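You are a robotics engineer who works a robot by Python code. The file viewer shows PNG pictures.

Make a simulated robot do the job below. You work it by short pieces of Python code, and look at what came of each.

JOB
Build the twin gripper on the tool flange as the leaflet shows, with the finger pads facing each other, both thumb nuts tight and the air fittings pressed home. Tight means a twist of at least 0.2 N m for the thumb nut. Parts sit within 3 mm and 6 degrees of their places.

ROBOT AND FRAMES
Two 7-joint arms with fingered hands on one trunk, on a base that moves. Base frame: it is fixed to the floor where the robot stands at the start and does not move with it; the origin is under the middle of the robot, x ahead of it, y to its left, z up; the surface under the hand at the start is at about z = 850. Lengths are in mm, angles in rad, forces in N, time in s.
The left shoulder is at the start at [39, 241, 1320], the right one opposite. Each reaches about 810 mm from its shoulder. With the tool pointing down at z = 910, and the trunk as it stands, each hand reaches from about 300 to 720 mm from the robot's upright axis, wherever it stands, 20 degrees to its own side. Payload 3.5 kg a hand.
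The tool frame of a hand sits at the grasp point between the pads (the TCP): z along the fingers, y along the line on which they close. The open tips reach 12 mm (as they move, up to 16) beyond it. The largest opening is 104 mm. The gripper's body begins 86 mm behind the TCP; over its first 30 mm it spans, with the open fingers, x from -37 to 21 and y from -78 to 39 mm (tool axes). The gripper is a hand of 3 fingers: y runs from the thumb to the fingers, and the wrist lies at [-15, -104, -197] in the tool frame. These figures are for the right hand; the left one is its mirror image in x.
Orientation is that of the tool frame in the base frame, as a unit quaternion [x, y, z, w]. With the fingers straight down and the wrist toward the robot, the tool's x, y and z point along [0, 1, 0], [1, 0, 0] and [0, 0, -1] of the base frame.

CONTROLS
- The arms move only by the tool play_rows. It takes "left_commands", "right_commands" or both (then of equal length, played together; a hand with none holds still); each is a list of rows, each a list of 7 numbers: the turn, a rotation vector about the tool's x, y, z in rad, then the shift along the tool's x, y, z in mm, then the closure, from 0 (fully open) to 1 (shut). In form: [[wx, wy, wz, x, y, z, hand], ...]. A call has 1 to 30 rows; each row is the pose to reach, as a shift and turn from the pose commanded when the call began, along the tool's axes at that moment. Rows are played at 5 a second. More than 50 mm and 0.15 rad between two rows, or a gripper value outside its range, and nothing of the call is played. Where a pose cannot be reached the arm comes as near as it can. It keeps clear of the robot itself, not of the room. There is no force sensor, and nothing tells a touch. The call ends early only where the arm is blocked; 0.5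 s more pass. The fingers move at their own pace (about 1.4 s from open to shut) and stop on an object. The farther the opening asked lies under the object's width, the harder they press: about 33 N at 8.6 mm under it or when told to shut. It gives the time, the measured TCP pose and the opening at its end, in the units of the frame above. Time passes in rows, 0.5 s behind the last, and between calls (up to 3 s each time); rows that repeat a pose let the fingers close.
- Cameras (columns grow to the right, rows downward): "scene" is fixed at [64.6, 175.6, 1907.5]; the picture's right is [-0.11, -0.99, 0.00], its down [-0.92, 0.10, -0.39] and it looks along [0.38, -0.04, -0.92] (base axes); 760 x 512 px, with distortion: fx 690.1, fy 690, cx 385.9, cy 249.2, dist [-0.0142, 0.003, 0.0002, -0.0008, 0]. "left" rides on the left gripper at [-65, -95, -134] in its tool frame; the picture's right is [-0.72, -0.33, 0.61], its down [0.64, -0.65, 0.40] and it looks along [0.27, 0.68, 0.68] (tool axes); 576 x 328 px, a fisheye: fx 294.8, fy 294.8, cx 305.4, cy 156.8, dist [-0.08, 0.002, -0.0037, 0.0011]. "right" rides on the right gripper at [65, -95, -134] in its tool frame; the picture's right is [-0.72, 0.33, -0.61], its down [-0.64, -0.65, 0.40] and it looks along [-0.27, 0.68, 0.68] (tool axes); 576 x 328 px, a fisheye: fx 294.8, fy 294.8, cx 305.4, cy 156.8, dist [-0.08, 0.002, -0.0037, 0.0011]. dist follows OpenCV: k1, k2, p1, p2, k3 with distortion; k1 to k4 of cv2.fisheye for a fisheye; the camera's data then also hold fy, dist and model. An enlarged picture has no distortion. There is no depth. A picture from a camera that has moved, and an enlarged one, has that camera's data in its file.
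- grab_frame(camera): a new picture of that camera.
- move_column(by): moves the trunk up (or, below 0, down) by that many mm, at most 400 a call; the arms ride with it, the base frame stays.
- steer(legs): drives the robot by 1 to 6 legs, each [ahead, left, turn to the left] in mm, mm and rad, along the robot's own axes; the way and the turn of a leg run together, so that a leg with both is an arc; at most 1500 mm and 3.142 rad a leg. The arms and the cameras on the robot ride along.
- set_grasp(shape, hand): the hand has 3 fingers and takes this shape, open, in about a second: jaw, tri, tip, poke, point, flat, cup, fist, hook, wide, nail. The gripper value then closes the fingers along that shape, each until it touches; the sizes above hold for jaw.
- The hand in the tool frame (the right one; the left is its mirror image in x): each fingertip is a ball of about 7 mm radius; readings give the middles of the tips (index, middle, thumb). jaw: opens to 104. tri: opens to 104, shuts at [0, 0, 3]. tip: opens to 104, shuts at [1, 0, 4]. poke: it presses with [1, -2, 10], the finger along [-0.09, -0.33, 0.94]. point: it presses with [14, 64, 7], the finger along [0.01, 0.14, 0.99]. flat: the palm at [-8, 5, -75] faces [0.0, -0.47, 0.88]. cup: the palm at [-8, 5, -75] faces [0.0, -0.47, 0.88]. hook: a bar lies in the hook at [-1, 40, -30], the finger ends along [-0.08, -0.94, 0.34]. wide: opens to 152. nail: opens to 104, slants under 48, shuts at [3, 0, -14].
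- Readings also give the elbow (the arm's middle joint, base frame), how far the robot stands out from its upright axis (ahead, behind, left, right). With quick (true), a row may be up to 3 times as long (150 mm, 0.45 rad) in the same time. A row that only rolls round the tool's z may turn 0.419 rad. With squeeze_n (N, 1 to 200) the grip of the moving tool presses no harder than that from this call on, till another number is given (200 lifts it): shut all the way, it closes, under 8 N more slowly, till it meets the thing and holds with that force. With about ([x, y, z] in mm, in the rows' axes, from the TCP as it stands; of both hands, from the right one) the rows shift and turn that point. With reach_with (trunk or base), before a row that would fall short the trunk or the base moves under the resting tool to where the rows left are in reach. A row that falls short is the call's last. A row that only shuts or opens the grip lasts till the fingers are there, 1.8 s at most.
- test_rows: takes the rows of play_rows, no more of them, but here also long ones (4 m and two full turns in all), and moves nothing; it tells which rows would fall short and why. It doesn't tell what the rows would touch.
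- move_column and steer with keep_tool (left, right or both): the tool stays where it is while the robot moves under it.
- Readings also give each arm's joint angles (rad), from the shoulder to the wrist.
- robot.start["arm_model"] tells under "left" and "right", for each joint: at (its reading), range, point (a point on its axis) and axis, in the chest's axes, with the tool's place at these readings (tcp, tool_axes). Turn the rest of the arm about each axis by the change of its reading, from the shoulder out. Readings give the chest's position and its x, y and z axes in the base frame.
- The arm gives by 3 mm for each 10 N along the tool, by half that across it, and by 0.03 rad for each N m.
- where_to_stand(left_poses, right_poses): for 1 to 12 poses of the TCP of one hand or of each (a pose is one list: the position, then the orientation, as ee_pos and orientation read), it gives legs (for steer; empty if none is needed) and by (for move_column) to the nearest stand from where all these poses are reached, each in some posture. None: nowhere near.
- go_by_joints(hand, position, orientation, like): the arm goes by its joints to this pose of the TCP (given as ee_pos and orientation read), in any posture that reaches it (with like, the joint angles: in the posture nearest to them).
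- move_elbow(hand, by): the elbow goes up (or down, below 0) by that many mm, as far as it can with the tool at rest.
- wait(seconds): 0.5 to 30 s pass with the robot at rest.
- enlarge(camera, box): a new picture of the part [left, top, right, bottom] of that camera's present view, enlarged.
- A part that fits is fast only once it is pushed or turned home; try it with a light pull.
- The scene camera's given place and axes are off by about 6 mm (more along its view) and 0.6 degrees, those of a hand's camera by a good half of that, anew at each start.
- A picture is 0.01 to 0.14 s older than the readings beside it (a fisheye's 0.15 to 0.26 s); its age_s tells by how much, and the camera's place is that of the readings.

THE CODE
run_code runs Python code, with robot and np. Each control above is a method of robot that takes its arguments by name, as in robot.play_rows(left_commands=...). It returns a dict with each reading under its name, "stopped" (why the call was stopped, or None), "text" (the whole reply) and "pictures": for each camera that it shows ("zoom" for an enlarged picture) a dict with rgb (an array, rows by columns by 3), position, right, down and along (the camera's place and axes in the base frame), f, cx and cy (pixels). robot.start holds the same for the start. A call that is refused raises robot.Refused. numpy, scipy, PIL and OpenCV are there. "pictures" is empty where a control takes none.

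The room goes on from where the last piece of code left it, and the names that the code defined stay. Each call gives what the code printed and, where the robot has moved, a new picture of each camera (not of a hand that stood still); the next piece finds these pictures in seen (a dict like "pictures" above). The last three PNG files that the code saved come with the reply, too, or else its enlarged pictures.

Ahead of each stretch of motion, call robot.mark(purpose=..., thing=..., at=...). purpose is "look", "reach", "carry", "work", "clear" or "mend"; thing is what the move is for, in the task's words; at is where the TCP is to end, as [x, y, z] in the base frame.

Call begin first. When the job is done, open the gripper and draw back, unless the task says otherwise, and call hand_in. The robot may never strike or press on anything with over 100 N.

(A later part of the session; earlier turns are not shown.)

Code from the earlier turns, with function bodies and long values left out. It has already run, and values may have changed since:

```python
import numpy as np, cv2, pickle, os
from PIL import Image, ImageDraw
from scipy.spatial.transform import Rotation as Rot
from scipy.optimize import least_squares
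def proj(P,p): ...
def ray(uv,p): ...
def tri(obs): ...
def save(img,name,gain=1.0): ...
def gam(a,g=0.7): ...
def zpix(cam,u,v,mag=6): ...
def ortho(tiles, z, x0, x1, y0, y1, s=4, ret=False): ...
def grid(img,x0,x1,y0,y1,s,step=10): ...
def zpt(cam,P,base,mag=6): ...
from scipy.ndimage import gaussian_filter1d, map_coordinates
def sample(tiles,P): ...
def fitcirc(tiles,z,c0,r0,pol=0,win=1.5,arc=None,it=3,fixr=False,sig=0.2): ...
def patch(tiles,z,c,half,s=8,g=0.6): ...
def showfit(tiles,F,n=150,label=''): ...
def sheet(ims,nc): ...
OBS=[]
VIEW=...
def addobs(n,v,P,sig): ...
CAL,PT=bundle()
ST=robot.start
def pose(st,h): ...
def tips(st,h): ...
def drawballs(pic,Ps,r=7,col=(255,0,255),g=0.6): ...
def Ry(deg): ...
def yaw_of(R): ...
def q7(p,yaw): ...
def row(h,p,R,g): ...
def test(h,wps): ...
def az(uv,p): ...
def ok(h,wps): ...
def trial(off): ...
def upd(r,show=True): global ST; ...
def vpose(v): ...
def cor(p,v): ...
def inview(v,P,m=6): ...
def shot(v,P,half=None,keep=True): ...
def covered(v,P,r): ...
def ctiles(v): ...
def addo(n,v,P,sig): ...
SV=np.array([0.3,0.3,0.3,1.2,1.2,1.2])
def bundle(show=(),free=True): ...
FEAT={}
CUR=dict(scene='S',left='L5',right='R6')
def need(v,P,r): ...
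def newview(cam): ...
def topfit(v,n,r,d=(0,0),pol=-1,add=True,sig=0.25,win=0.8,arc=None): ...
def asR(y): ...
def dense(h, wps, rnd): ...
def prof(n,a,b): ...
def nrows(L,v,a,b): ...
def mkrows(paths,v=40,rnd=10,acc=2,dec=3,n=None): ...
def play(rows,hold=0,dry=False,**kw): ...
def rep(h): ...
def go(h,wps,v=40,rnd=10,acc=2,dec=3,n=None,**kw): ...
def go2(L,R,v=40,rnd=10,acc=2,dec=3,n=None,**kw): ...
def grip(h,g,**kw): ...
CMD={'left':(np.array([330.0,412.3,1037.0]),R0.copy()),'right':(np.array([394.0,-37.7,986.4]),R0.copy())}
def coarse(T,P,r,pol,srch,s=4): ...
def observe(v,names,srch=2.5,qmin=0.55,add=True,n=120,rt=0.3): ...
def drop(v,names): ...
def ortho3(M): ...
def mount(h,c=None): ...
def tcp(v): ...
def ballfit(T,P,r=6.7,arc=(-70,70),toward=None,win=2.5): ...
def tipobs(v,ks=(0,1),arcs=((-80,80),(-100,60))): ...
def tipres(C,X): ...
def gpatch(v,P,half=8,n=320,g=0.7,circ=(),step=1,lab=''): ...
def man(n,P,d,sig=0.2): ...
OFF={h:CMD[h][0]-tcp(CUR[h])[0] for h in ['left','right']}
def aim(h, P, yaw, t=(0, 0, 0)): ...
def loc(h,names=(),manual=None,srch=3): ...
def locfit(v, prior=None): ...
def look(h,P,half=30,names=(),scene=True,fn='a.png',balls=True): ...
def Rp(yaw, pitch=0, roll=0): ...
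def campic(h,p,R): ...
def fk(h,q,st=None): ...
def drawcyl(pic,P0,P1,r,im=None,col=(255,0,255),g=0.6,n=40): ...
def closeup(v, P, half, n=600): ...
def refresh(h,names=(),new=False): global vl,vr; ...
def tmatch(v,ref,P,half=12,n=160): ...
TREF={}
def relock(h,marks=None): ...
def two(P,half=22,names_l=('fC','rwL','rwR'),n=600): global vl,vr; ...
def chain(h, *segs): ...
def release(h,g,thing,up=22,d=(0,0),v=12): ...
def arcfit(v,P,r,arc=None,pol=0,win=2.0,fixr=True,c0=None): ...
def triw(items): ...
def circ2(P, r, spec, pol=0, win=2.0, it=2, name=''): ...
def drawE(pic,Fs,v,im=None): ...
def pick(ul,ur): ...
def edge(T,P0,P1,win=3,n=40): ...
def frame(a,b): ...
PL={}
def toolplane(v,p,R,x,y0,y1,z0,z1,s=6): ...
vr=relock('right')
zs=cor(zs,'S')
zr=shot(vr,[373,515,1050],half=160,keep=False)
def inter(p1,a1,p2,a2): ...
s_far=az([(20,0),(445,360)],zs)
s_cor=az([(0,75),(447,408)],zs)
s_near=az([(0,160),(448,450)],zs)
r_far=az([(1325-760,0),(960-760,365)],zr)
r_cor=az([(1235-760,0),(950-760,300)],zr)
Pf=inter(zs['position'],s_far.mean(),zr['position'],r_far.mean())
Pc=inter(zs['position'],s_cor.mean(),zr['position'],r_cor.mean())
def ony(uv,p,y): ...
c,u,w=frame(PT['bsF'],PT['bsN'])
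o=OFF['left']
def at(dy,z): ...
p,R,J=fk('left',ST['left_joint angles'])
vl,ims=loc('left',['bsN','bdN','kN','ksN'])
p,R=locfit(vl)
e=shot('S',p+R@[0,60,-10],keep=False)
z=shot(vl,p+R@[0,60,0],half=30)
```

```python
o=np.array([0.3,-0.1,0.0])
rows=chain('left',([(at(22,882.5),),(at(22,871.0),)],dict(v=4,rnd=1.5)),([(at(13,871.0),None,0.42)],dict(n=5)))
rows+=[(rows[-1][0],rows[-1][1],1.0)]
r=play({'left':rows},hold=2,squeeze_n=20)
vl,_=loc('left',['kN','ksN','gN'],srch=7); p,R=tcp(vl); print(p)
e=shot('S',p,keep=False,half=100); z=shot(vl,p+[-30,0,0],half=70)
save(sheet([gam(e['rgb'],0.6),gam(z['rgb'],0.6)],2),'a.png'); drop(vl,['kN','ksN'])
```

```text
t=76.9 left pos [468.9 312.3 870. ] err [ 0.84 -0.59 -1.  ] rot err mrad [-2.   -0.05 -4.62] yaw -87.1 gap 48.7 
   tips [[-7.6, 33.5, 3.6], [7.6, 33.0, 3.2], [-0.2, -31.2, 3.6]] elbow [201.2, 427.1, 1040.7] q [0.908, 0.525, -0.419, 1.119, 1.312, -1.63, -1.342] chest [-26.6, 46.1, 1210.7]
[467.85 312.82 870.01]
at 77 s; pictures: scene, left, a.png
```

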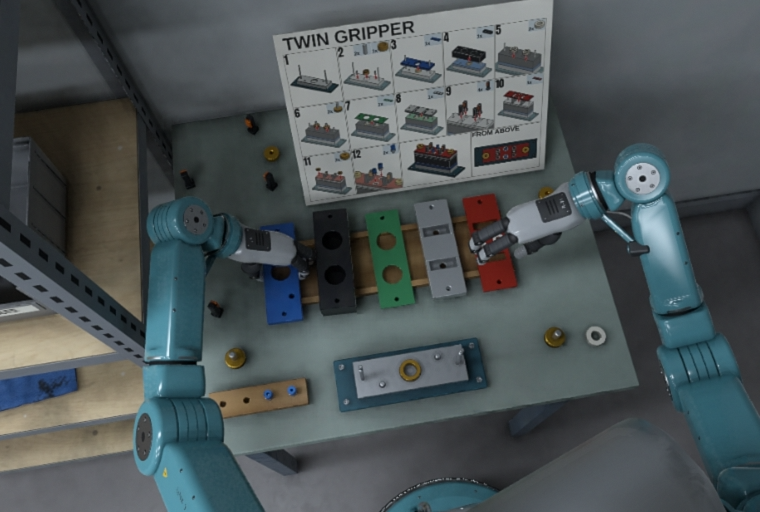

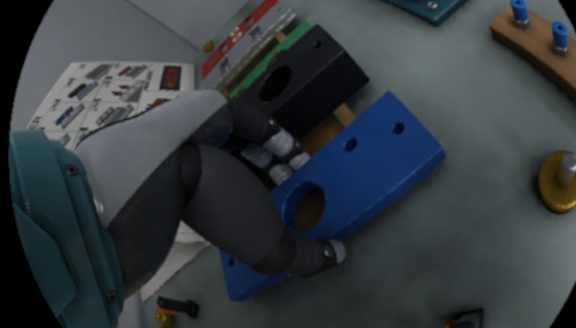

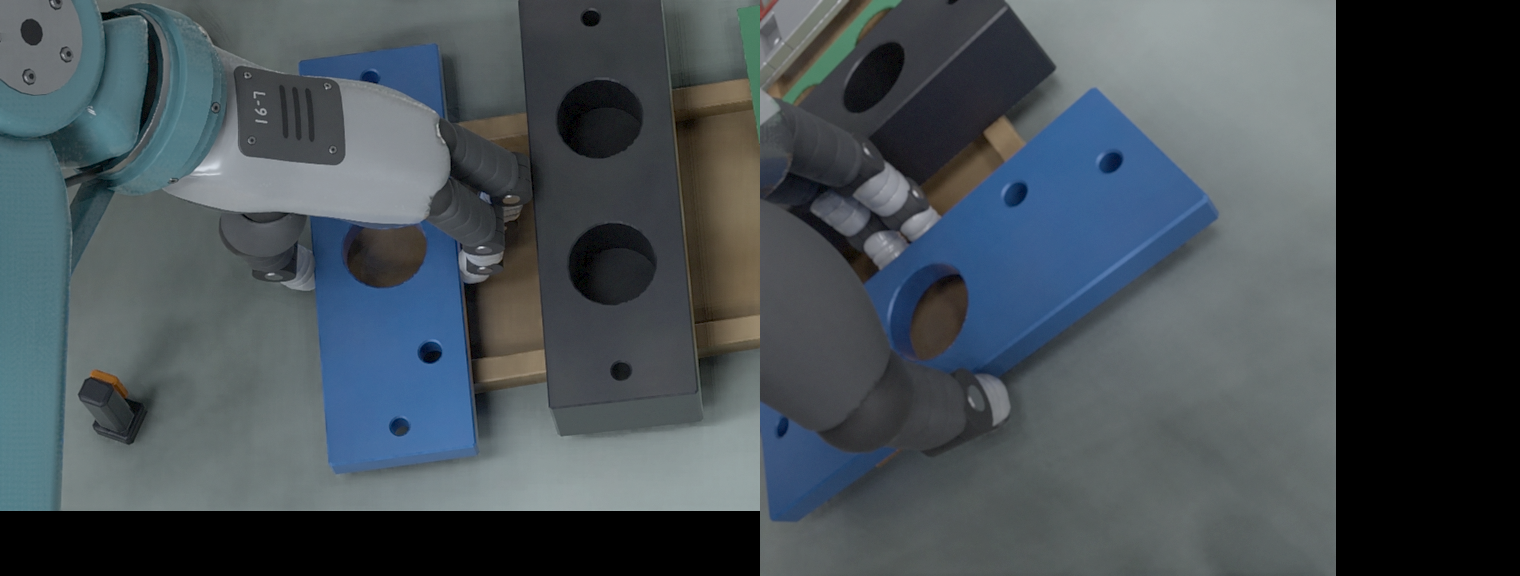

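```python
lib5=r'''
def chan(I,kind):
    s=I.sum(-1)+30
    if kind=='teal': return ((I[...,2]-I[...,0])/s*40)[...,None]
    return np.sqrt(I)
def edgeobs(v,P,T,win=2.0,kind='any',pol=0,out=None,sig=0.2):
    # P: points on a model edge, T: tangents; out: a direction that points outward. returns rays (camera frame) of the found edge
    pos,R=vpose(v); P=np.asarray(P,float); T=np.broadcast_to(T,P.shape)
    d=P-pos; d/=np.linalg.norm(d,axis=1)[:,None]; N=np.cross(T,d); N/=np.linalg.norm(N,axis=1)[:,None]
    if out is not None: N*=np.sign((N*out).sum(1))[:,None]
    o=np.arange(-win,win+1e-6,0.05); tl=ctiles(v)
    I=np.mean([sample(tl,P[:,None]+o[None,:,None]*N[:,None]+k*T[:,None]) for k in (-0.5,0,0.5)],0)
    g=gaussian_filter1d(chan(I,kind),sig/0.05,axis=1,order=1,mode='nearest')/0.05
    s=np.linalg.norm(g,axis=2) if pol==0 else pol*g.sum(2)
    j=s.argmax(1); w=s.max(1); ok=(j>1)&(j<len(o)-2)&(I.sum(2).min(1)>0)&(w>0.8)
    E=P+o[j][:,None]*N; D=(E-pos)@R; D/=np.linalg.norm(D,axis=1)[:,None]
    return D,ok,o[j],w
def linedist(v,D,P,T):
    pos,R=vpose(v); d=D@R.T; n=np.cross(np.broadcast_to(T,d.shape),d); n/=np.linalg.norm(n,axis=1)[:,None]
    return ((P-pos)*n).sum(1)
def fl(a,b,z):
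    return np.array([FL['c'][0],FL['c'][1],0])+np.multiply.outer(a,FL['u'])+np.multiply.outer(b,FL['w'])+np.multiply.outer(z,[0,0,1.])
def static_edges(v,zs=None):
    pos,_=vpose(v); out=[]; L,W,zt,zb=FL['L'],FL['W'],FL['zt'],FL['zb']; u,w=FL['u'],FL['w']
    for sg in (1,-1):
        s=np.r_[np.linspace(-L+6,-L+45,7),np.linspace(L-45,L-6,7)]; n=sg*w; z=zb if (pos-fl(0,sg*W,zt))@n>0 else zt
        out.append(dict(P=fl(s,np.full(14,sg*W),np.full(14,z)),T=u,out=n,kind='teal',pol=-1,nm='long%d'%sg))
        s=np.linspace(-W+6,W-6,10); n=sg*u; z=zb if (pos-fl(sg*L,0,zt))@n>0 else zt
        out.append(dict(P=fl(np.full(10,sg*L),s,np.full(10,z)),T=w,out=n,kind='teal',pol=-1,nm='short%d'%sg))
    if zs is not None:
        for sg in (1,-1):
            C=fl(np.full(10,sg*73.),np.zeros(10),np.linspace(zs[0],zs[1],10)); n=np.cross([0,0,1.],C[0]-pos); n/=np.linalg.norm(n)
            for k in (1,-1): out.append(dict(P=C+k*3.0*n,T=np.array([0,0,1.]),out=k*n,kind='any',pol=0,nm='stud%d'%sg))
    return out
def cover(v,P):
    for X in P:
        if inview(v,X) and not covered(v,X,3): shot(v,X)
def locedge(v,zs=None,wins=(2.5,1.0),sv=None,verbose=True):
    V=VIEW[v]; O=[o for o in OBS if o[1]==v]; e0=np.zeros(6) if sv is None else V.get('e',np.zeros(6)).copy(); sv=SV if sv is None else np.array(sv)
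    for k,win in enumerate(wins):
        ED=[]
        for E in static_edges(v,zs):
            m=np.array([inview(v,X) for X in E['P']])
            if not m.any(): continue
            if k==0 and CUR[V['cam']]==v: cover(v,E['P'][m])
            D,ok,o,w=edgeobs(v,E['P'][m],E['T'],win,E['kind'],E['pol'],E['out'])
            if ok.any(): ED.append((D[ok],E['P'][m][ok],E['T'],E['nm']))
        def f(e):
            V['e']=e; pos,R=vpose(v)
            r=np.concatenate([linedist(v,D,P,T)/0.3 for D,P,T,_ in ED]+[np.cross(R.T@(PT[n]-pos),d)/np.hypot(s,0.15) for n,_,d,s in O])
            r=np.sign(r)*np.sqrt(np.log1p(r*r)+1e-18)
            return np.r_[r,(e-e0)/sv]
        q=least_squares(f,V.get('e',np.zeros(6))); V['e']=q.x
    V['ED']=ED
    p,R=tcp(v); h=V['cam']
    if verbose:
        print(v,'e',q.x,'tcp',p,'tcp-cmd',p-CMD[h][0],'rot',Rot.from_matrix(R@CMD[h][1].T).as_rotvec()*1000)
        print('    ',' '.join(f"{nm}:{len(D)}:{np.median(linedist(v,D,P,T)):.2f}" for D,P,T,nm in ED))
    return p,R
'''
open('lib5.py','w').write(lib5); exec(lib5)
print({n:PT[n] for n in ['fC','fdL','fdR','studR','sbR','cFR','cNR']})
u=PT['fC']-PT['sbR']; u[2]=0; print(np.linalg.norm(u),np.degrees(np.arctan2(u[1],u[0]))); e_=PT['cFR']-PT['cNR']; print(np.degrees(np.arctan2(e_[1],e_[0])))
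ang=np.radians(93.0)
FL=dict(c=PT['fC'][:2].copy(),u=np.array([np.cos(ang),np.sin(ang),0]),w=np.array([np.sin(ang),-np.cos(ang),0]),L=113.,W=39.,zt=855.5,zb=849.7)
for v in ['S','L','L3','R4','R6','R8','R20','L21','L24','L38']:
    s=''
    for E in static_edges(v,(900,935)):
        D,ok,o,w=edgeobs(v,E['P'],E['T'],2.5,E['kind'],E['pol'],E['out'])
        if ok.sum()>2: s+=f" {E['nm']}(z{E['P'][0,2]:.0f}):{np.median(o[ok]):.2f}~{np.median(np.abs(o[ok]-np.median(o[ok]))):.2f}"
    print(v,s)
```

```text
{'fC': array([282.41, 121.76, 877.98]), 'fdL': array([266.08, 165.96, 878.06]), 'fdR': array([298.69,  77.74, 878.15]), 'studR': array([286.55,  48.92, 960.  ]), 'sbR': array([286.6 ,  48.92, 878.14]), 'cFR': array([313.76,  39.38, 878.12]), 'cNR': array([260.15,  36.57, 878.1 ])}
72.95930893002651 93.28811804810562
3.0085110911371253
S  long1(z856):1.42~0.02 short1(z856):2.22~0.02 long-1(z850):-0.38~0.07 short-1(z856):1.85~0.00 stud1(z900):0.20~0.07 stud1(z900):-0.38~0.02 stud-1(z900):0.25~0.05 stud-1(z900):-0.28~0.05
L  long1(z856):1.10~0.00 short1(z850):1.55~0.05 long-1(z856):1.00~0.00 stud1(z900):0.15~0.05 stud1(z900):-0.05~0.02
L3  long1(z856):1.10~0.05 short1(z850):1.55~0.05 long-1(z850):0.80~0.00 short-1(z856):2.15~0.00 stud1(z900):0.10~0.00 stud1(z900):-0.10~0.00 stud-1(z900):-1.05~0.35 stud-1(z900):-0.10~0.10
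R4  long1(z856):0.70~0.05 long-1(z856):1.25~0.05 short-1(z856):2.17~0.02 stud1(z900):-0.45~0.10 stud1(z900):-0.05~0.05 stud-1(z900):-0.53~0.07 stud-1(z900):0.02~0.02
R6  long1(z856):1.05~0.05 long-1(z856):1.00~0.00 short-1(z856):2.22~0.02 stud-1(z900):-0.45~0.00 stud-1(z900):0.10~0.00
R8  long1(z856):1.00~0.10 long-1(z856):1.50~0.00 short-1(z850):1.37~0.02 stud-1(z900):0.15~0.00 stud-1(z900):-0.30~0.00
R20  long1(z850):0.55~0.05 long-1(z856):1.15~0.05 short-1(z850):1.45~0.10 stud1(z900):0.15~1.40 stud1(z900):-0.05~0.85 stud-1(z900):-0.25~0.00 stud-1(z900):0.05~0.00
L21  long1(z856):1.75~0.00 long-1(z850):-1.50~0.05 short-1(z856):2.07~0.07 stud-1(z900):0.17~0.07 stud-1(z900):-0.13~0.07
L24  stud-1(z900):1.32~0.02 stud-1(z900):1.35~0.55
L38
at 77 s; pictures: none, as the robot has not moved
```

```python
ang=np.radians(93.1)
FL=dict(c=np.array([282.4,121.8]),u=np.array([np.cos(ang),np.sin(ang),0]),w=np.array([np.sin(ang),-np.cos(ang),0]),L=115.,W=40.,zt=855.7,zb=850.6)
lib6=r'''
def holeobs(v,Tm,holes,srch=2.0,qmin=0.4,n=110):
    # Tm=(c,Rm): object pose; holes: name -> (local point, r, pol, arc)
    c,Rm=Tm; out=[]; ims=[]
    for nm,(q,r,pol,*arc) in holes.items():
        P=c+Rm@np.array(q,float)
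        if not inview(v,P,3): continue
        need(v,P,r+srch+1); T=ctiles(v)
        try:
            c0=coarse(T,P,r,pol,srch); F=fitcirc(T,P[2],c0,r,pol,win=0.9,it=3,fixr=False)
        except Exception: continue
        d=F['c']-P; dr=F['r']-r; good=F['q']>=qmin and abs(dr)<0.6 and np.abs(d).max()<srch+0.4
        if good: out.append((v,nm,np.array(q,float),F['c']))
        else: F=dict(F,c=P,r=r)
        ims.append(showfit(T,F,n,f"{'' if good else 'X '}{v} {nm}\n{d[0]:.1f},{d[1]:.1f} {dr:.2f} q{F['q']:.1f}"))
    return out,ims
def fitpose(Tm,obs,sp=(3,3,1.5),sr=(30,30,30),lines=()):
    c,Rm=Tm; L=[]
    for v,nm,q,X in obs:
        pos,_=vpose(v); d=X-pos; L.append((q,pos,d/np.linalg.norm(d)))
    def f(x):
        R=Rot.from_rotvec(x[3:]/1000).as_matrix()@Rm; cc=c+x[:3]
        r=[np.cross(cc+R@q-pos,d)/0.25 for q,pos,d in L]+[linedist(v,D,cc+P@R.T,R@T)/0.5 for v,D,P,T in lines]
        r=np.concatenate(r); r=np.sign(r)*np.sqrt(2*np.log1p(r*r/2)+1e-18)
        return np.r_[r,x[:3]/sp,x[3:]/sr]
    q=least_squares(f,np.zeros(6)); x=q.x; sd=np.sqrt(np.diag(np.linalg.inv(q.jac.T@q.jac)))
    print('pose shift',x,'+-',sd,'rms %.2f'%np.sqrt(np.mean(q.fun[:-6]**2)),len(obs))
    return c+x[:3],Rot.from_rotvec(x[3:]/1000).as_matrix()@Rm
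def drawmodel(pic,Tm,holes,th,im=None,col=(255,0,255),L=85,W=28):
    im=Image.fromarray(gam(pic['rgb'],0.6)) if im is None else Image.fromarray(im); d=ImageDraw.Draw(im); c,Rm=Tm
    pts=[]
    t=np.linspace(0,2*np.pi,30,endpoint=False)
    for nm,(q,r,*_) in holes.items(): pts.append(np.array(q)+r*np.c_[np.cos(t),np.sin(t),0*t])
    for z in (0,-th):
        for s in (1,-1):
            a=np.arange(-L,L+.1,2.); pts.append(np.c_[a,0*a+s*W,0*a+z]); a=np.arange(-W,W+.1,2.); pts.append(np.c_[0*a+s*L,a,0*a+z])
    for u in proj(c+np.concatenate(pts)@Rm.T,pic): d.point([tuple(u)],fill=col)
    return np.array(im)
def Rz(deg): return Rot.from_euler('z',deg,degrees=True).as_matrix()
def intool(Tm,p,R): return R.T@(Tm[0]-p),R.T@Tm[1]
def inworld(Gm,p,R): return p+R@Gm[0],R@Gm[1]
def report(Tm,th):
    c,Rm=Tm
    for s in (1,-1):
        P=c+Rm@[s*73,0,-th]; S=fl(np.sign((P-fl(0,0,0))@FL['u'])*73.,0,960.0); print('  hole bottom - stud top',P-S)
    print('  tilt mrad (normal x,y)',Rm[:2,2]*1000)
'''
open('lib6.py','w').write(lib6); exec(lib6)
HB=dict(sF=((73,0,-0.4),3.5,1),sN=((-73,0,-0.4),3.5,1),dF=((45,14,-0.4),4.4,1),dN=((-45,-14,-0.4),4.4,1),C=((0,0,-0.3),16.4,0))
p,R=tcp(vl); Tm=(np.array([p[0],p[1]-1,873.1]),Rz(2.9))
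o1,i1=holeobs(vl,Tm,HB,3); o2,i2=holeobs('S',Tm,HB,3) if False else ([],[])
VIEW['S']['tiles']=[]; o2,i2=holeobs('S',Tm,HB,3)
Tm=fitpose(Tm,o1+o2,sp=(3,3,0.3),sr=(2,2,30)); print(Tm[0],yaw_of(Tm[1])-90)
Tm1=fitpose(Tm,o1,sp=(3,3,0.3),sr=(2,2,30)); G=intool(Tm1,p,R); print(G)
save(sheet(i1+i2,5),'a.png')
```

```text
pose shift [  1.37  -1.32   0.33  -0.19   1.43 -20.58] +- [0.12 0.12 0.18 1.99 1.71 2.09] rms 0.99 9
[469.22 310.51 873.43] 1.7210291694771485
pose shift [-0.15  0.03  0.09 -0.01 -0.04  3.28] +- [0.17 0.23 0.24 2.   1.89 3.05] rms 0.18 4
(array([ 1.11,  2.35, -3.52]), array([[ 1.  ,  0.02,  0.  ],
       [ 0.02, -1.  , -0.  ],
       [ 0.  ,  0.  , -1.  ]]))
at 77 s; pictures: a.png
```

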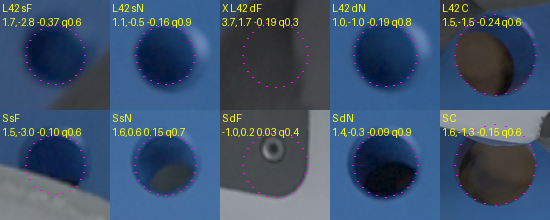

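```python
def place_pose(G,ztop,ang=93.1,dxy=(0,0)):
    # TCP pose that brings the held plate level over the flange
    Rm=Rz(ang); R=Rm@G[1].T; c=np.array([FL['c'][0]+dxy[0],FL['c'][1]+dxy[1],ztop])
    return c-R@G[0],R
G=(G[0],ortho3(G[1])); pt,Rt=place_pose(G,977.3); yw=yaw_of(Rt); print(pt,yw)
OFF['left']=np.array([0.6,0,0.6]); tg=pt+OFF['left']
robot.mark(purpose='carry',thing='blue plate',at=[282,122,887])
p0=CMD['left'][0]
r=go('left',[(p0+[0,0,50],),([440,270,975],-70),([330,150,995],-12),([tg[0],tg[1],993],yw),(tg,yw)],v=32,rnd=9,acc=3,dec=4,hold=1)
def views(zs=(895,945),names=()):
    global vl,vr
    vl,_=loc('left',names); locedge(vl,zs); vr=relock('right')
views()
p,R=tcp(vl); Tm=inworld(G,p,R)
o1,i1=holeobs(vl,Tm,HB,3); o2,i2=holeobs(vr,Tm,HB,4)
save(sheet(i1+i2,5),'b.png')
Tm=fitpose(Tm,o1+o2); report(Tm,12)
def plateviews(Tm,H,th,fn='a.png',half=30,n=450):
    ims=[]
    for v in (vl,vr):
        for s in (1,-1):
            S=fl(s*73.,0,960.0)
            if inview(v,S,0):
                c=closeup(v,S+[0,0,5],half,n); ims.append(drawcyl(c,S,S-[0,0,30],2.92,drawmodel(c,Tm,H,th),(0,255,0)))
    save(sheet(ims,4),fn)
plateviews(Tm,HB,12)
```

```text
[280.13 120.54 973.78] 3.973702790680623
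t=81.5 left pos [281.1 121.3 973.4] err [ 0.37  0.76 -0.98] rot err mrad [ 4.09  4.39 -5.68] yaw 4.0 gap 48.7 
   tips [[-7.6, 33.5, 3.6], [8.8, 34.4, 2.7], [-1.0, -31.5, 3.4]] elbow [269.7, 392.0, 1146.6] q [1.475, 0.449, -1.553, 2.482, 0.789, -1.963, 1.93] chest [-26.6, 46.1, 1210.9]
L43 e [-0.85  0.23 -0.1  -0.47  0.77 -1.89] tcp [279.83 121.8  972.86] tcp-cmd [-0.9   1.26 -1.53] rot [ 3.96  6.83 -4.55]
     long1:4:-0.01 short1:8:-0.03 long-1:13:0.72 short-1:10:-0.08 stud1:7:0.15 stud1:1:-0.51 stud-1:4:0.07 stud-1:4:0.04
R44 match [0.88, 0.94, 0.8] shift [ 0.05 -0.11 -0.27 -0.3  -0.41  0.27] rms 0.43
pose shift [ -0.88  -0.36   0.85 -26.16  -0.29  27.76] +- [ 0.51  0.22  0.61 23.34 22.23 18.33] rms 0.21 3
  hole bottom - stud top [-2.91  0.47  3.58]
  hole bottom - stud top [0.47 0.73 6.86]
  tilt mrad (normal x,y) [ 5.64 22.96]
at 82 s; pictures: scene, left, b.png, a.png
```

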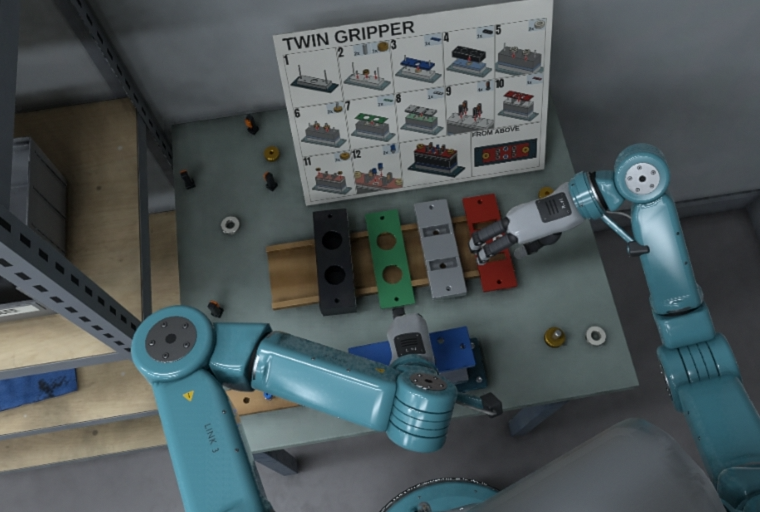

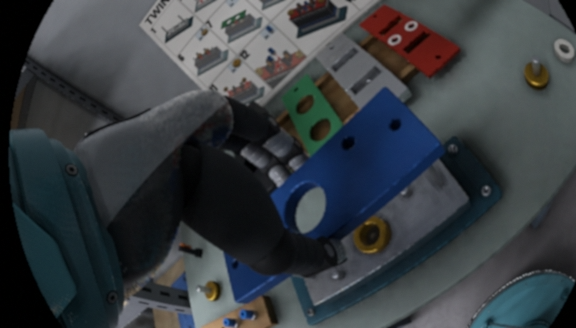

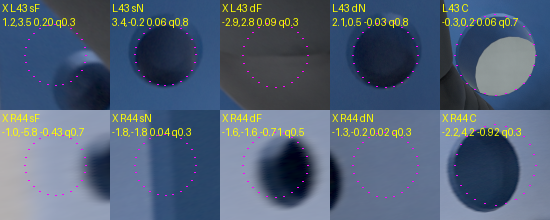

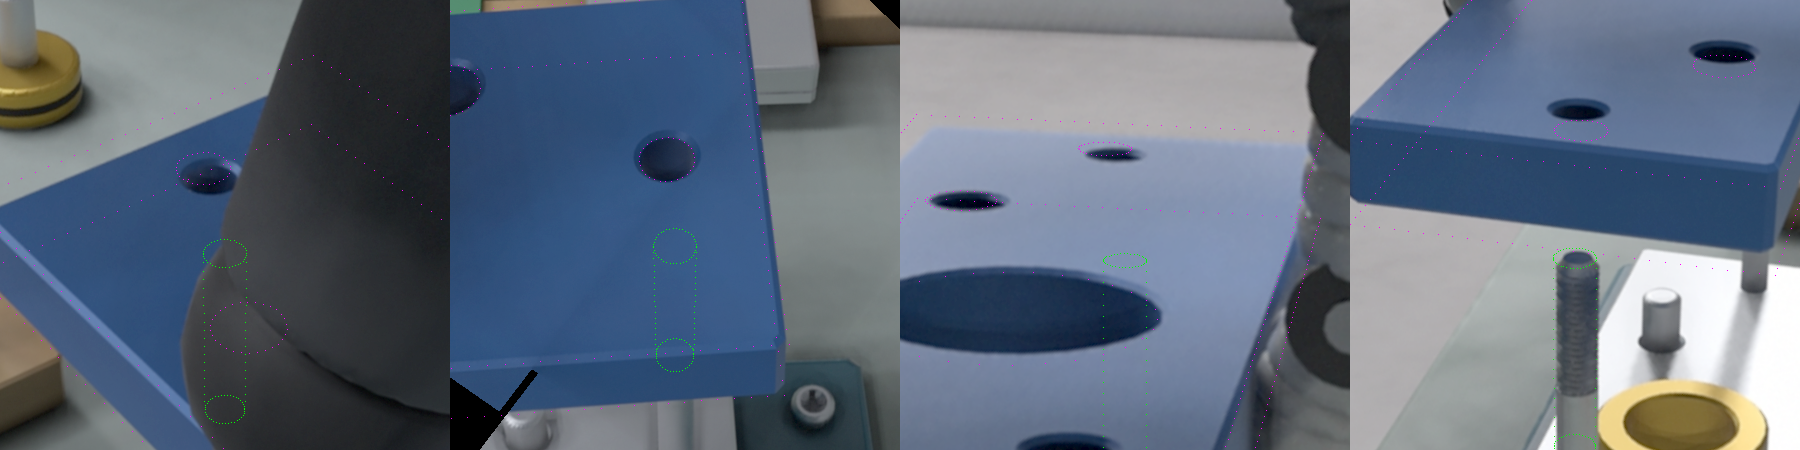

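```python
def plateviews(Tm,H,th,fn='a.png',half=30,n=450,dz=5):
    global CU; ims=[]; CU=[]
    for v in (vl,vr):
        for s in (1,-1):
            S=fl(s*73.,0,960.0)
            c=closeup(v,S+[0,0,dz],half,n); CU.append((v,c)); ims.append(drawcyl(c,S,S-[0,0,30],2.92,drawmodel(c,Tm,H,th),(0,255,0)))
    save(sheet(ims,4),fn)
def pk(x,y,q,nm='',n=450):
    v,c=CU[int(x//n)]; d=ray([x%n,y],c)[0]; return (v,nm,np.array(q,float),c['position']+d*200)
plateviews(Tm,HB,12)
obs=[pk(208,173,(73,0,0)),pk(667,156,(-73,0,0)),pk(1111,153,(73,0,0)),pk(967,200,(45,14,0)),pk(1578,109,(-73,0,0)),pk(1722,51,(-45,-14,0))]
Tm=fitpose(Tm,obs+[o for o in o1 if o[1] in('dN','C')],sp=(5,5,5),sr=(50,50,50)); report(Tm,12)
plateviews(Tm,HB,12)
```

```text
pose shift [ -0.09   0.02   0.34 -22.    13.08 -12.12] +- [ 0.13  0.15  0.17  3.68 16.91  2.13] rms 0.75 8
  hole bottom - stud top [-2.31  0.24  2.4 ]
  hole bottom - stud top [-0.63  0.48  8.74]
  tilt mrad (normal x,y) [19.11 44.79]
at 82 s; pictures: a.png
```

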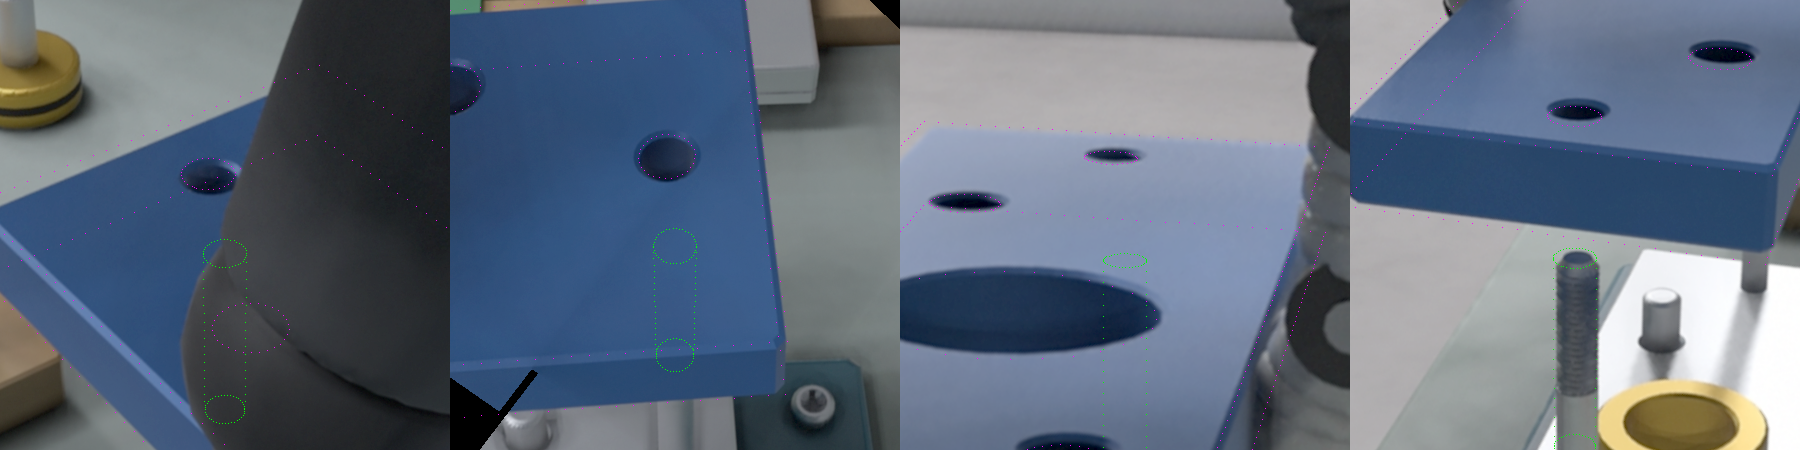

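```python
def corrected(h,Tm,ztop,ang=93.1,dxy=(0,0)):
    # commanded TCP pose that moves the measured plate to the level pose over the flange
    c,Rm=Tm; Rt=Rz(ang)
    if (Rm[:,0]@Rt[:,0])<0: Rt=Rz(ang+180)
    dR=Rt@Rm.T; ct=np.array([FL['c'][0]+dxy[0],FL['c'][1]+dxy[1],ztop])
    p,R=tcp(CUR[h]); pn=ct+dR@(p-c)
    return CMD[h][0]+(pn-p), dR@CMD[h][1]
p1,R1=corrected('left',Tm,976.5); print(p1-CMD['left'][0],Rot.from_matrix(R1@CMD['left'][1].T).as_rotvec()*1000)
rows=chain('left',([(p1,R1)],dict(n=3)),([(p1+[0,0,-16],)],dict(v=4)))
r=play({'left':rows},hold=1)
views(zs=(895,935))
T2=(np.array([*FL['c'],960.5]),Rz(93.1)); plateviews(T2,HB,12,dz=-5)
```

```text
[ 1.32 -0.67 -1.11] [ 44.7  -19.37 -11.1 ]
t=83.9 left pos [281.7 120.2 957.5] err [-0.36  0.34  0.23] rot err mrad [-1.68  3.89 -0.16] yaw 3.3 gap 48.9 
   tips [[-8.5, 33.2, 4.0], [9.0, 33.0, 3.6], [-1.2, -32.1, 3.4]] elbow [289.6, 368.3, 1216.3] q [1.747, 0.368, -1.864, 2.452, 0.857, -1.766, 2.145] chest [-26.6, 46.4, 1210.6]
L45 e [-0.18 -0.09 -1.02 -1.31  0.5  -0.01] tcp [281.49 120.17 954.72] tcp-cmd [-0.57  0.31 -2.55] rot [-1.54  4.61  0.81]
     long1:3:0.02 short1:7:-0.03 long-1:11:-0.02 short-1:10:-0.01 stud1:8:0.02 stud1:1:0.99 stud-1:1:0.12 stud-1:1:0.05
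R46 match [0.88, 0.94, 0.8] shift [ 0.18  0.32  0.12  0.34 -0.36  0.01] rms 0.48
at 84 s; pictures: scene, left, a.png
```

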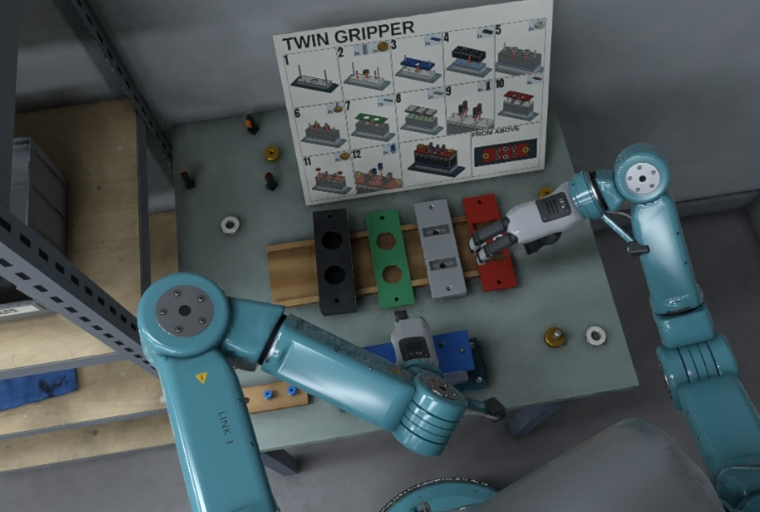

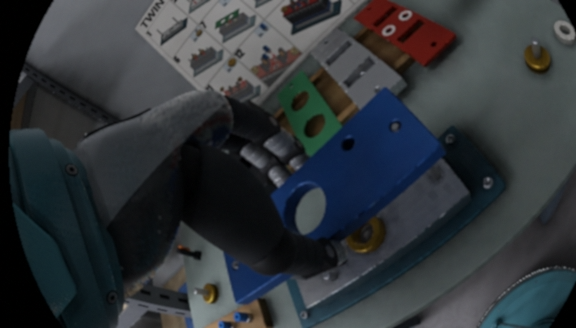

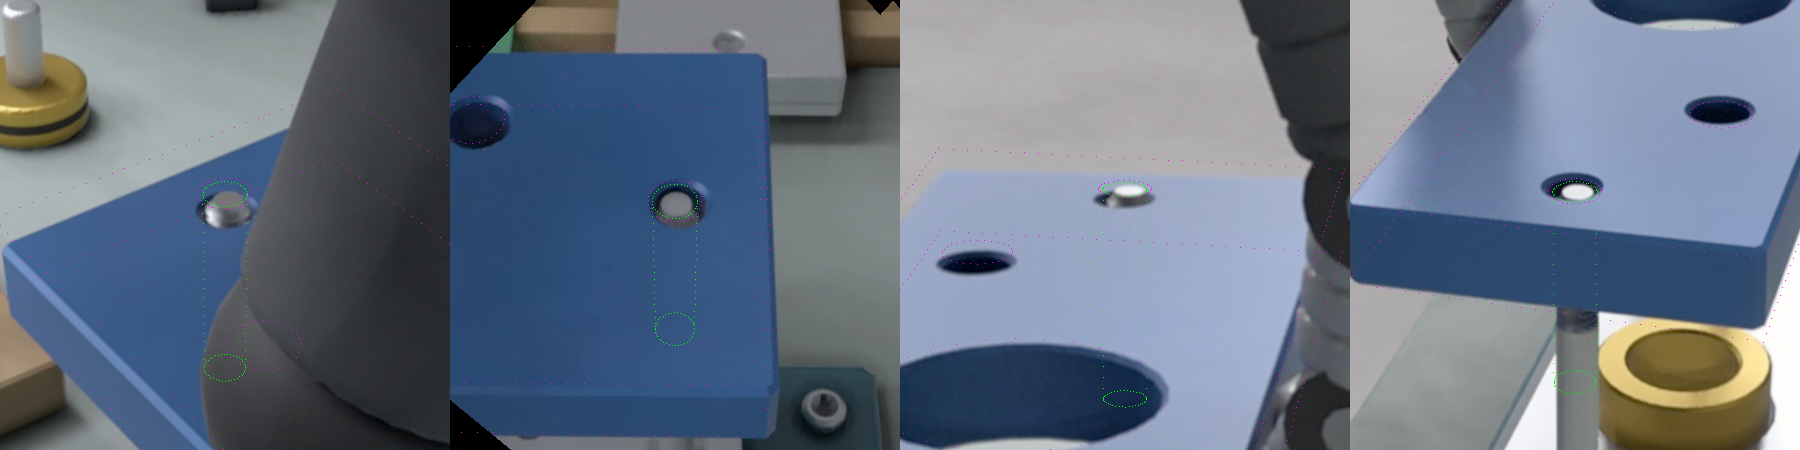

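```python
p0,Rc=CMD['left']; R1=Rot.from_rotvec([0.012,-0.018,0]).as_matrix()@Rc; c=p0+[0.5,0,0]
rows=chain('left',([(c+[0,0,-12],R1),(c+[0,0,-53],R1)],dict(v=13,rnd=3,dec=2)),([(c+[0,0,-69.3],R1)],dict(v=4,acc=0.1)))
r=play({'left':rows},hold=1)
views(zs=(900,945))
T2=(np.array([*FL['c'],890.2]),Rz(93.1))
def endviews(z,H,th,half=36,fn='a.png'):
    T2=(np.array([*FL['c'],z]),Rz(93.1)); ims=[]
    for v,P in [(vl,fl(73,-10,z-5)),(vl,fl(-65,-10,z-5)),(vr,fl(-73,0,z-5)),(vr,fl(40,10,z-5))]:
        ims.append(drawmodel(closeup(v,P,half,450),T2,H,th))
    save(sheet(ims,4),fn)
endviews(890.2,HB,12)
```

```text
t=86.8 left pos [282.2 119.8 888.3] err [-0.36 -0.06  0.33] rot err mrad [-3.24  3.81 -0.47] yaw 3.3 gap 48.9 
   tips [[-8.5, 33.2, 4.0], [9.0, 33.0, 3.6], [-1.2, -32.1, 3.4]] elbow [283.7, 355.2, 1170.6] q [1.606, 0.321, -2.046, 2.358, 0.616, -1.737, 2.194] chest [-25.5, 46.2, 1211.9]
L47 e [ 0.09 -0.3  -0.89 -0.2   0.68  0.71] tcp [281.53 120.45 887.62] tcp-cmd [-1.03  0.59 -0.35] rot [0.55 2.72 2.88]
     long1:4:0.73 short1:2:-0.07 long-1:10:-0.09 short-1:10:-0.01 stud1:10:0.11 stud1:10:-0.08 stud-1:10:0.03 stud-1:10:-0.04
R48 match [0.91, 0.17, 0.81] shift [-0.28 -0.07 -0.17 -0.19  0.14  0.21] rms 0.18
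at 87 s; pictures: scene, left, a.png
```

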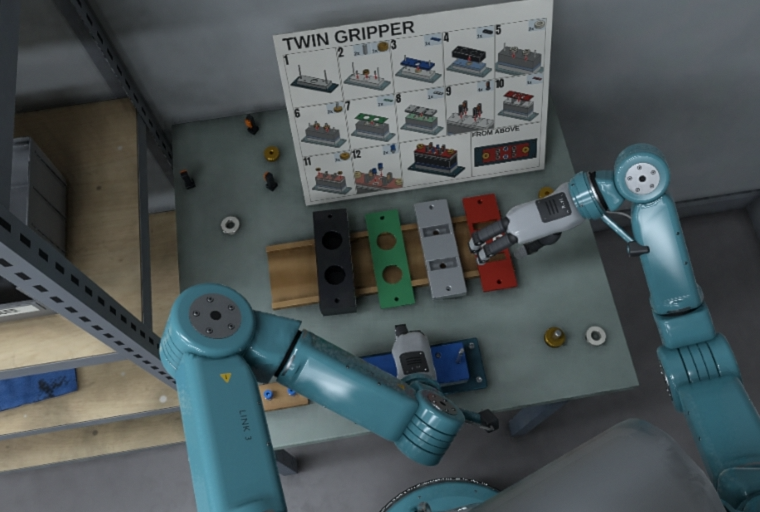

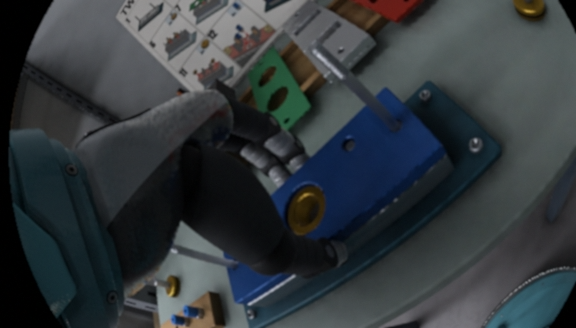

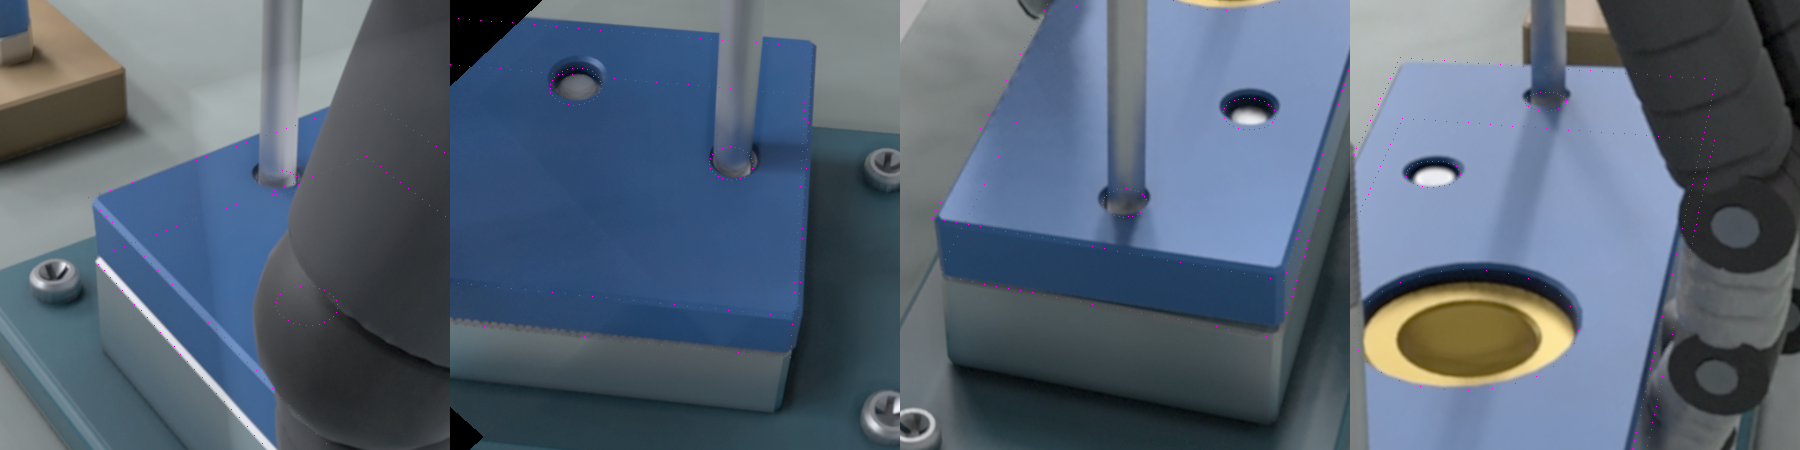

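```python
release('left',0.3,'blue plate',30,v=14)
HK=dict(sF=((73,0,-0.4),3.5,1),sN=((-73,0,-0.4),3.5,1),F=((30,0,-0.3),16.3,1),N=((-30,0,-0.3),16.3,1))
newview('scene'); Tk=(np.array([474.2,220.5,896.9]),Rz(1.0))
o2,i2=holeobs('S',Tk,HK,5); Tk=fitpose(Tk,o2,sp=(3,3,0.05),sr=(0.1,0.1,30)); print(Tk[0],np.degrees(np.arctan2(Tk[1][1,0],Tk[1][0,0])))
save(sheet(i2,5),'a.png')
TREF['right']=('R20',[PT['scr4'],PT['scr3'],fl(-113,-10,853)])
```

```text
t=89.4 left pos [282.3 118.8 917.2] err [-0.26 -1.06 -0.77] rot err mrad [-3.08 -1.84 -0.63] yaw 3.3 gap 76.9 
   tips [[-9.4, 44.4, 4.5], [9.4, 42.8, 3.7], [0.5, -45.2, 3.7]] elbow [288.1, 356.9, 1189.6] q [1.674, 0.328, -1.974, 2.412, 0.716, -1.768, 2.187] chest [-27.0, 45.6, 1210.2]
pose shift [ -0.13   1.69   0.     0.    -0.   -19.92] +- [0.15 0.13 0.05 0.1  0.1  2.28] rms 0.29 4
[474.07 222.19 896.9 ] -0.14141677254747378
at 89 s; pictures: scene, left, a.png
```

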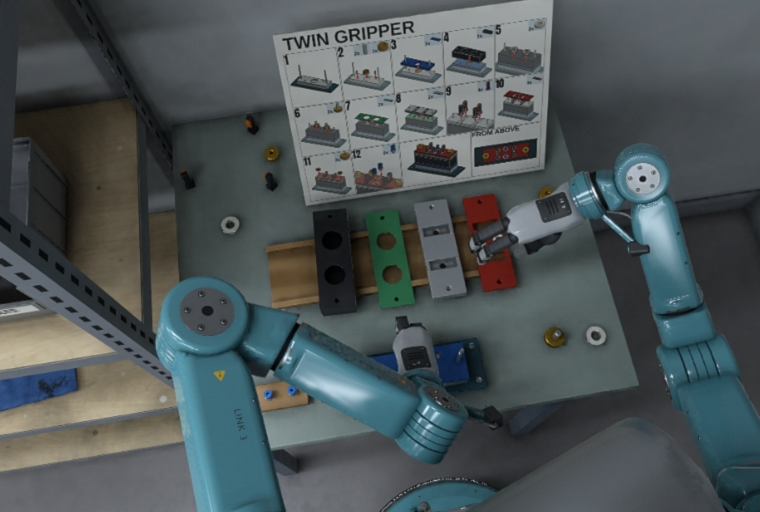

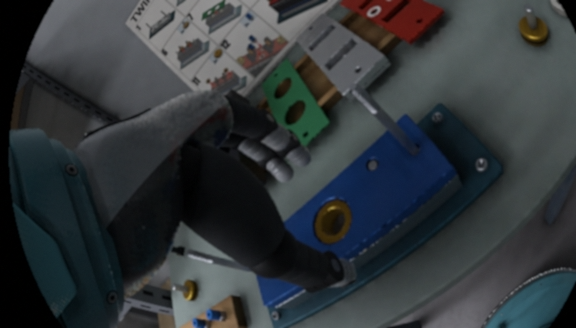

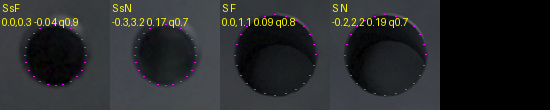

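```python
robot.mark(purpose='reach',thing='black cylinder block',at=[474,223,893])
OFF['left']=np.array([0.3,-0.1,0.0]); yw=-90.14-0.2
tg=aim('left',[474.07,222.2,892.5],yw,(0,1.0,0))
r=go('left',[([335,128,940],-8,0.25),([440,200,945],-70,0.22),(tg+[0,0,40],yw,0.22),(tg,yw,0.22)],v=40,rnd=9,dec=5,hold=1)
vl,ims=loc('left',['gN','gsN']); Tk0=Tk
o1,i1=holeobs(vl,Tk,HK,3)
for v,nm,q,X in o1:
    PT['K'+nm]=Tk[0]+Tk[1]@q; addo('K'+nm,vl,X,0.25)
p,R=locfit(vl); print(intool(Tk,p,R)); save(sheet(ims+i1,6),'a.png'); drop(vl,['K'+n for n in HK])
```

```text
t=93.2 left pos [474.5 222.3 891.8] err [ 0.12 -0.8  -0.7 ] rot err mrad [-5.99  2.02  1.93] yaw -90.3 gap 80.1 
   tips [[-9.2, 48.1, 3.5], [8.8, 47.1, 4.6], [-0.5, -49.2, 2.6]] elbow [251.4, 444.6, 1172.3] q [1.583, 0.641, -1.803, 1.196, 2.258, -0.993, -1.311] chest [-25.6, 45.1, 1210.1]
L49 5 pts rms 0.40 e [-0.2  -0.96  1.36 -0.54 -0.37  0.59] tcp [473.2  222.89 892.32] tcp-cmd [-1.17 -0.21 -0.18] rot [-4.28  0.77  1.73]
(array([ 0.87,  0.72, -4.58]), array([[ 1., -0., -0.],
       [-0., -1.,  0.],
       [-0., -0., -1.]]))
at 93 s; pictures: scene, left, a.png
```

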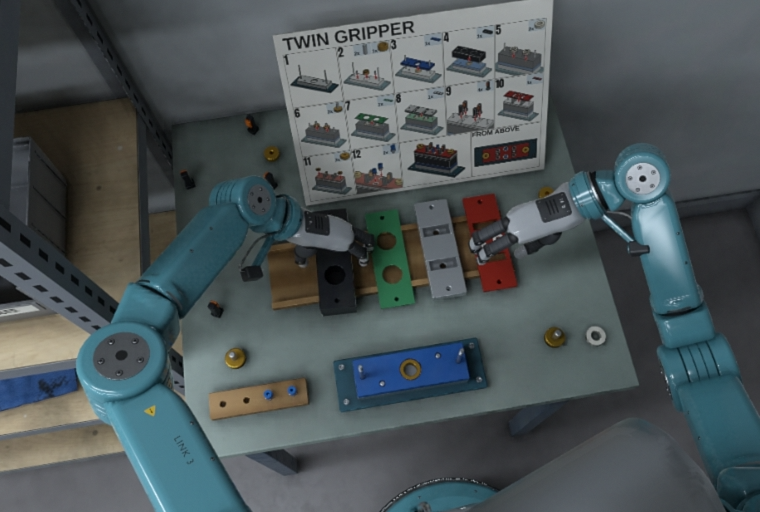

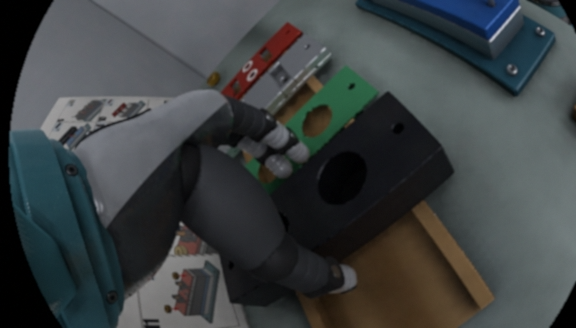

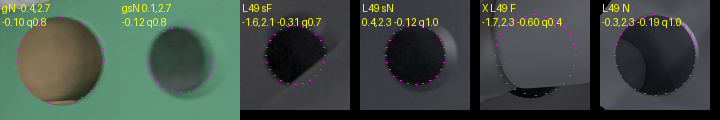

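```python
p0,Rc=CMD['left']; p1=p0+[1.1,0,0]
r=play({'left':[(p1,Rc,0.36),(p1,Rc,1.0)]},hold=2,squeeze_n=30)
vl,ims=loc('left',['gN','gsN']); p,R=locfit(vl)
o1,i1=holeobs(vl,Tk,HK,3); Tm=fitpose(Tk,[o for o in o1 if o[1] in('sN','N','sF')],sp=(3,3,0.3),sr=(2,2,30)); G=intool(Tm,p,R); print(G[0],Rot.from_matrix(G[1]@np.diag([1,-1,-1])).as_rotvec()*1000)
save(sheet(ims+i1,6),'a.png')
pt,Rt=place_pose(G,1001.5); yw=yaw_of(Rt); tg=pt+[0.8,-0.3,1.5]; print(tg,yw)
p0=CMD['left'][0]
wps=[(p0+[0,0,45],),([430,205,990],-62),([330,145,1012],-10),([tg[0],tg[1],1011],yw),(tg,yw)]
go('left',wps,v=30,rnd=8,acc=3,dec=4,hold=1,dry=True)
```

```text
t=95.2 left pos [475.  222.7 890.5] err [-0.48 -0.4  -2.  ] rot err mrad [-1.99  2.01 -0.07] yaw -90.3 gap 45.4 
   tips [[-8.3, 32.3, 4.0], [8.7, 32.8, 4.7], [-0.2, -31.1, 3.0]] elbow [253.1, 442.7, 1173.6] q [1.583, 0.639, -1.801, 1.187, 2.258, -0.998, -1.312] chest [-25.8, 45.2, 1210.1]
L50 1 pts rms 0.10 e [ 0.28  0.13 -0.16  0.26 -0.23  0.27] tcp [474.28 223.1  890.69] tcp-cmd [-1.2  -0.   -1.81] rot [-0.32  1.32  1.53]
pose shift [-0.07 -0.24 -0.15  0.    0.37 -0.27] +- [0.18 0.25 0.25 2.   1.89 3.16] rms 0.30 3
[-0.28  1.15 -6.06] [ 0.32  0.95 -1.67]
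[282.04 121.71 996.94] 3.004410973754927
23 rows: every row is in reach
at 95 s; pictures: scene, left, a.png
```

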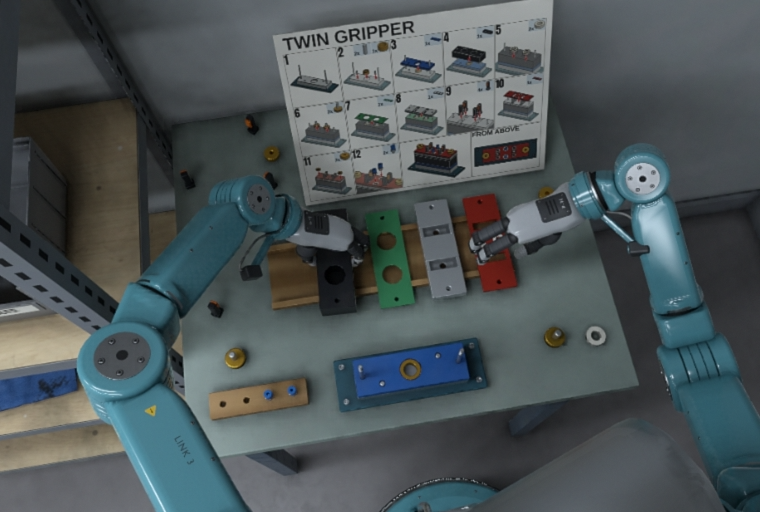

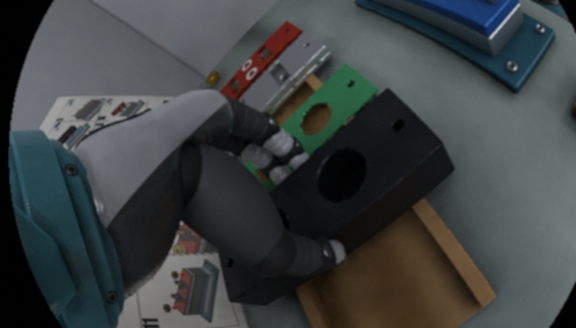

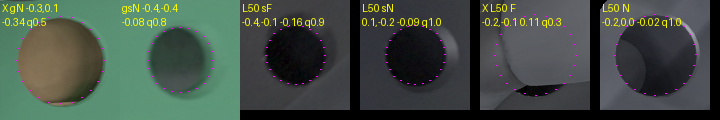

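```python
robot.mark(purpose='carry',thing='black cylinder block',at=[282,122,921])
tg=tg+[0,0,5]
wps=[(p0+[0,0,45],),([430,205,995],-62),([330,145,1018],-10),([tg[0],tg[1],1017],yw),(tg,yw)]
r=go('left',wps,v=30,rnd=8,acc=3,dec=4,hold=1)
views()
p,R=tcp(vl); Tm=inworld(G,p,R)
o1,i1=holeobs(vl,Tm,HK,5); save(sheet(i1,5),'b.png')
Tm=fitpose(Tm,o1,sp=(1,3,3)); report(Tm,36)
plateviews(Tm,HK,36,half=40,dz=22)
```

```text
t=100.0 left pos [ 282.6  121.6 1002.1] err [ 0.56 -0.11  0.16] rot err mrad [-4.28  1.3   1.3 ] yaw 3.0 gap 43.9 
   tips [[-8.3, 32.3, 4.0], [8.7, 32.8, 4.7], [-0.2, -31.1, 3.0]] elbow [268.2, 374.9, 1305.1] q [2.073, 0.384, -1.927, 2.498, 1.077, -1.532, 2.217] chest [-26.8, 43.8, 1211.6]
L51 e [-0.6  -1.19  0.32 -1.33  1.71  0.55] tcp [ 279.83  122.5  1001.57] tcp-cmd [-2.21  0.78 -0.37] rot [-2.26  5.2   1.9 ]
     long1:3:-0.80 short1:8:0.05 long-1:13:0.08 short-1:10:-0.05 stud1:4:-0.67 stud1:5:-0.58 stud-1:2:0.00 stud-1:2:0.18
R52 match [0.87, 0.79, 0.86] shift [ 0.11  0.08  0.13  0.12 -0.09 -0.08] rms 5.61
pose shift [-0.17 -0.01 -1.03  4.86  0.16 -3.95] +- [ 0.4   0.21  0.53  7.65 29.95  5.89] rms 0.19 4
  hole bottom - stud top [-1.6   0.62 10.87]
  hole bottom - stud top [-1.9   0.6  10.31]
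  tilt mrad (normal x,y) [ 5.73 -3.56]
at 100 s; pictures: scene, left, b.png, a.png
```

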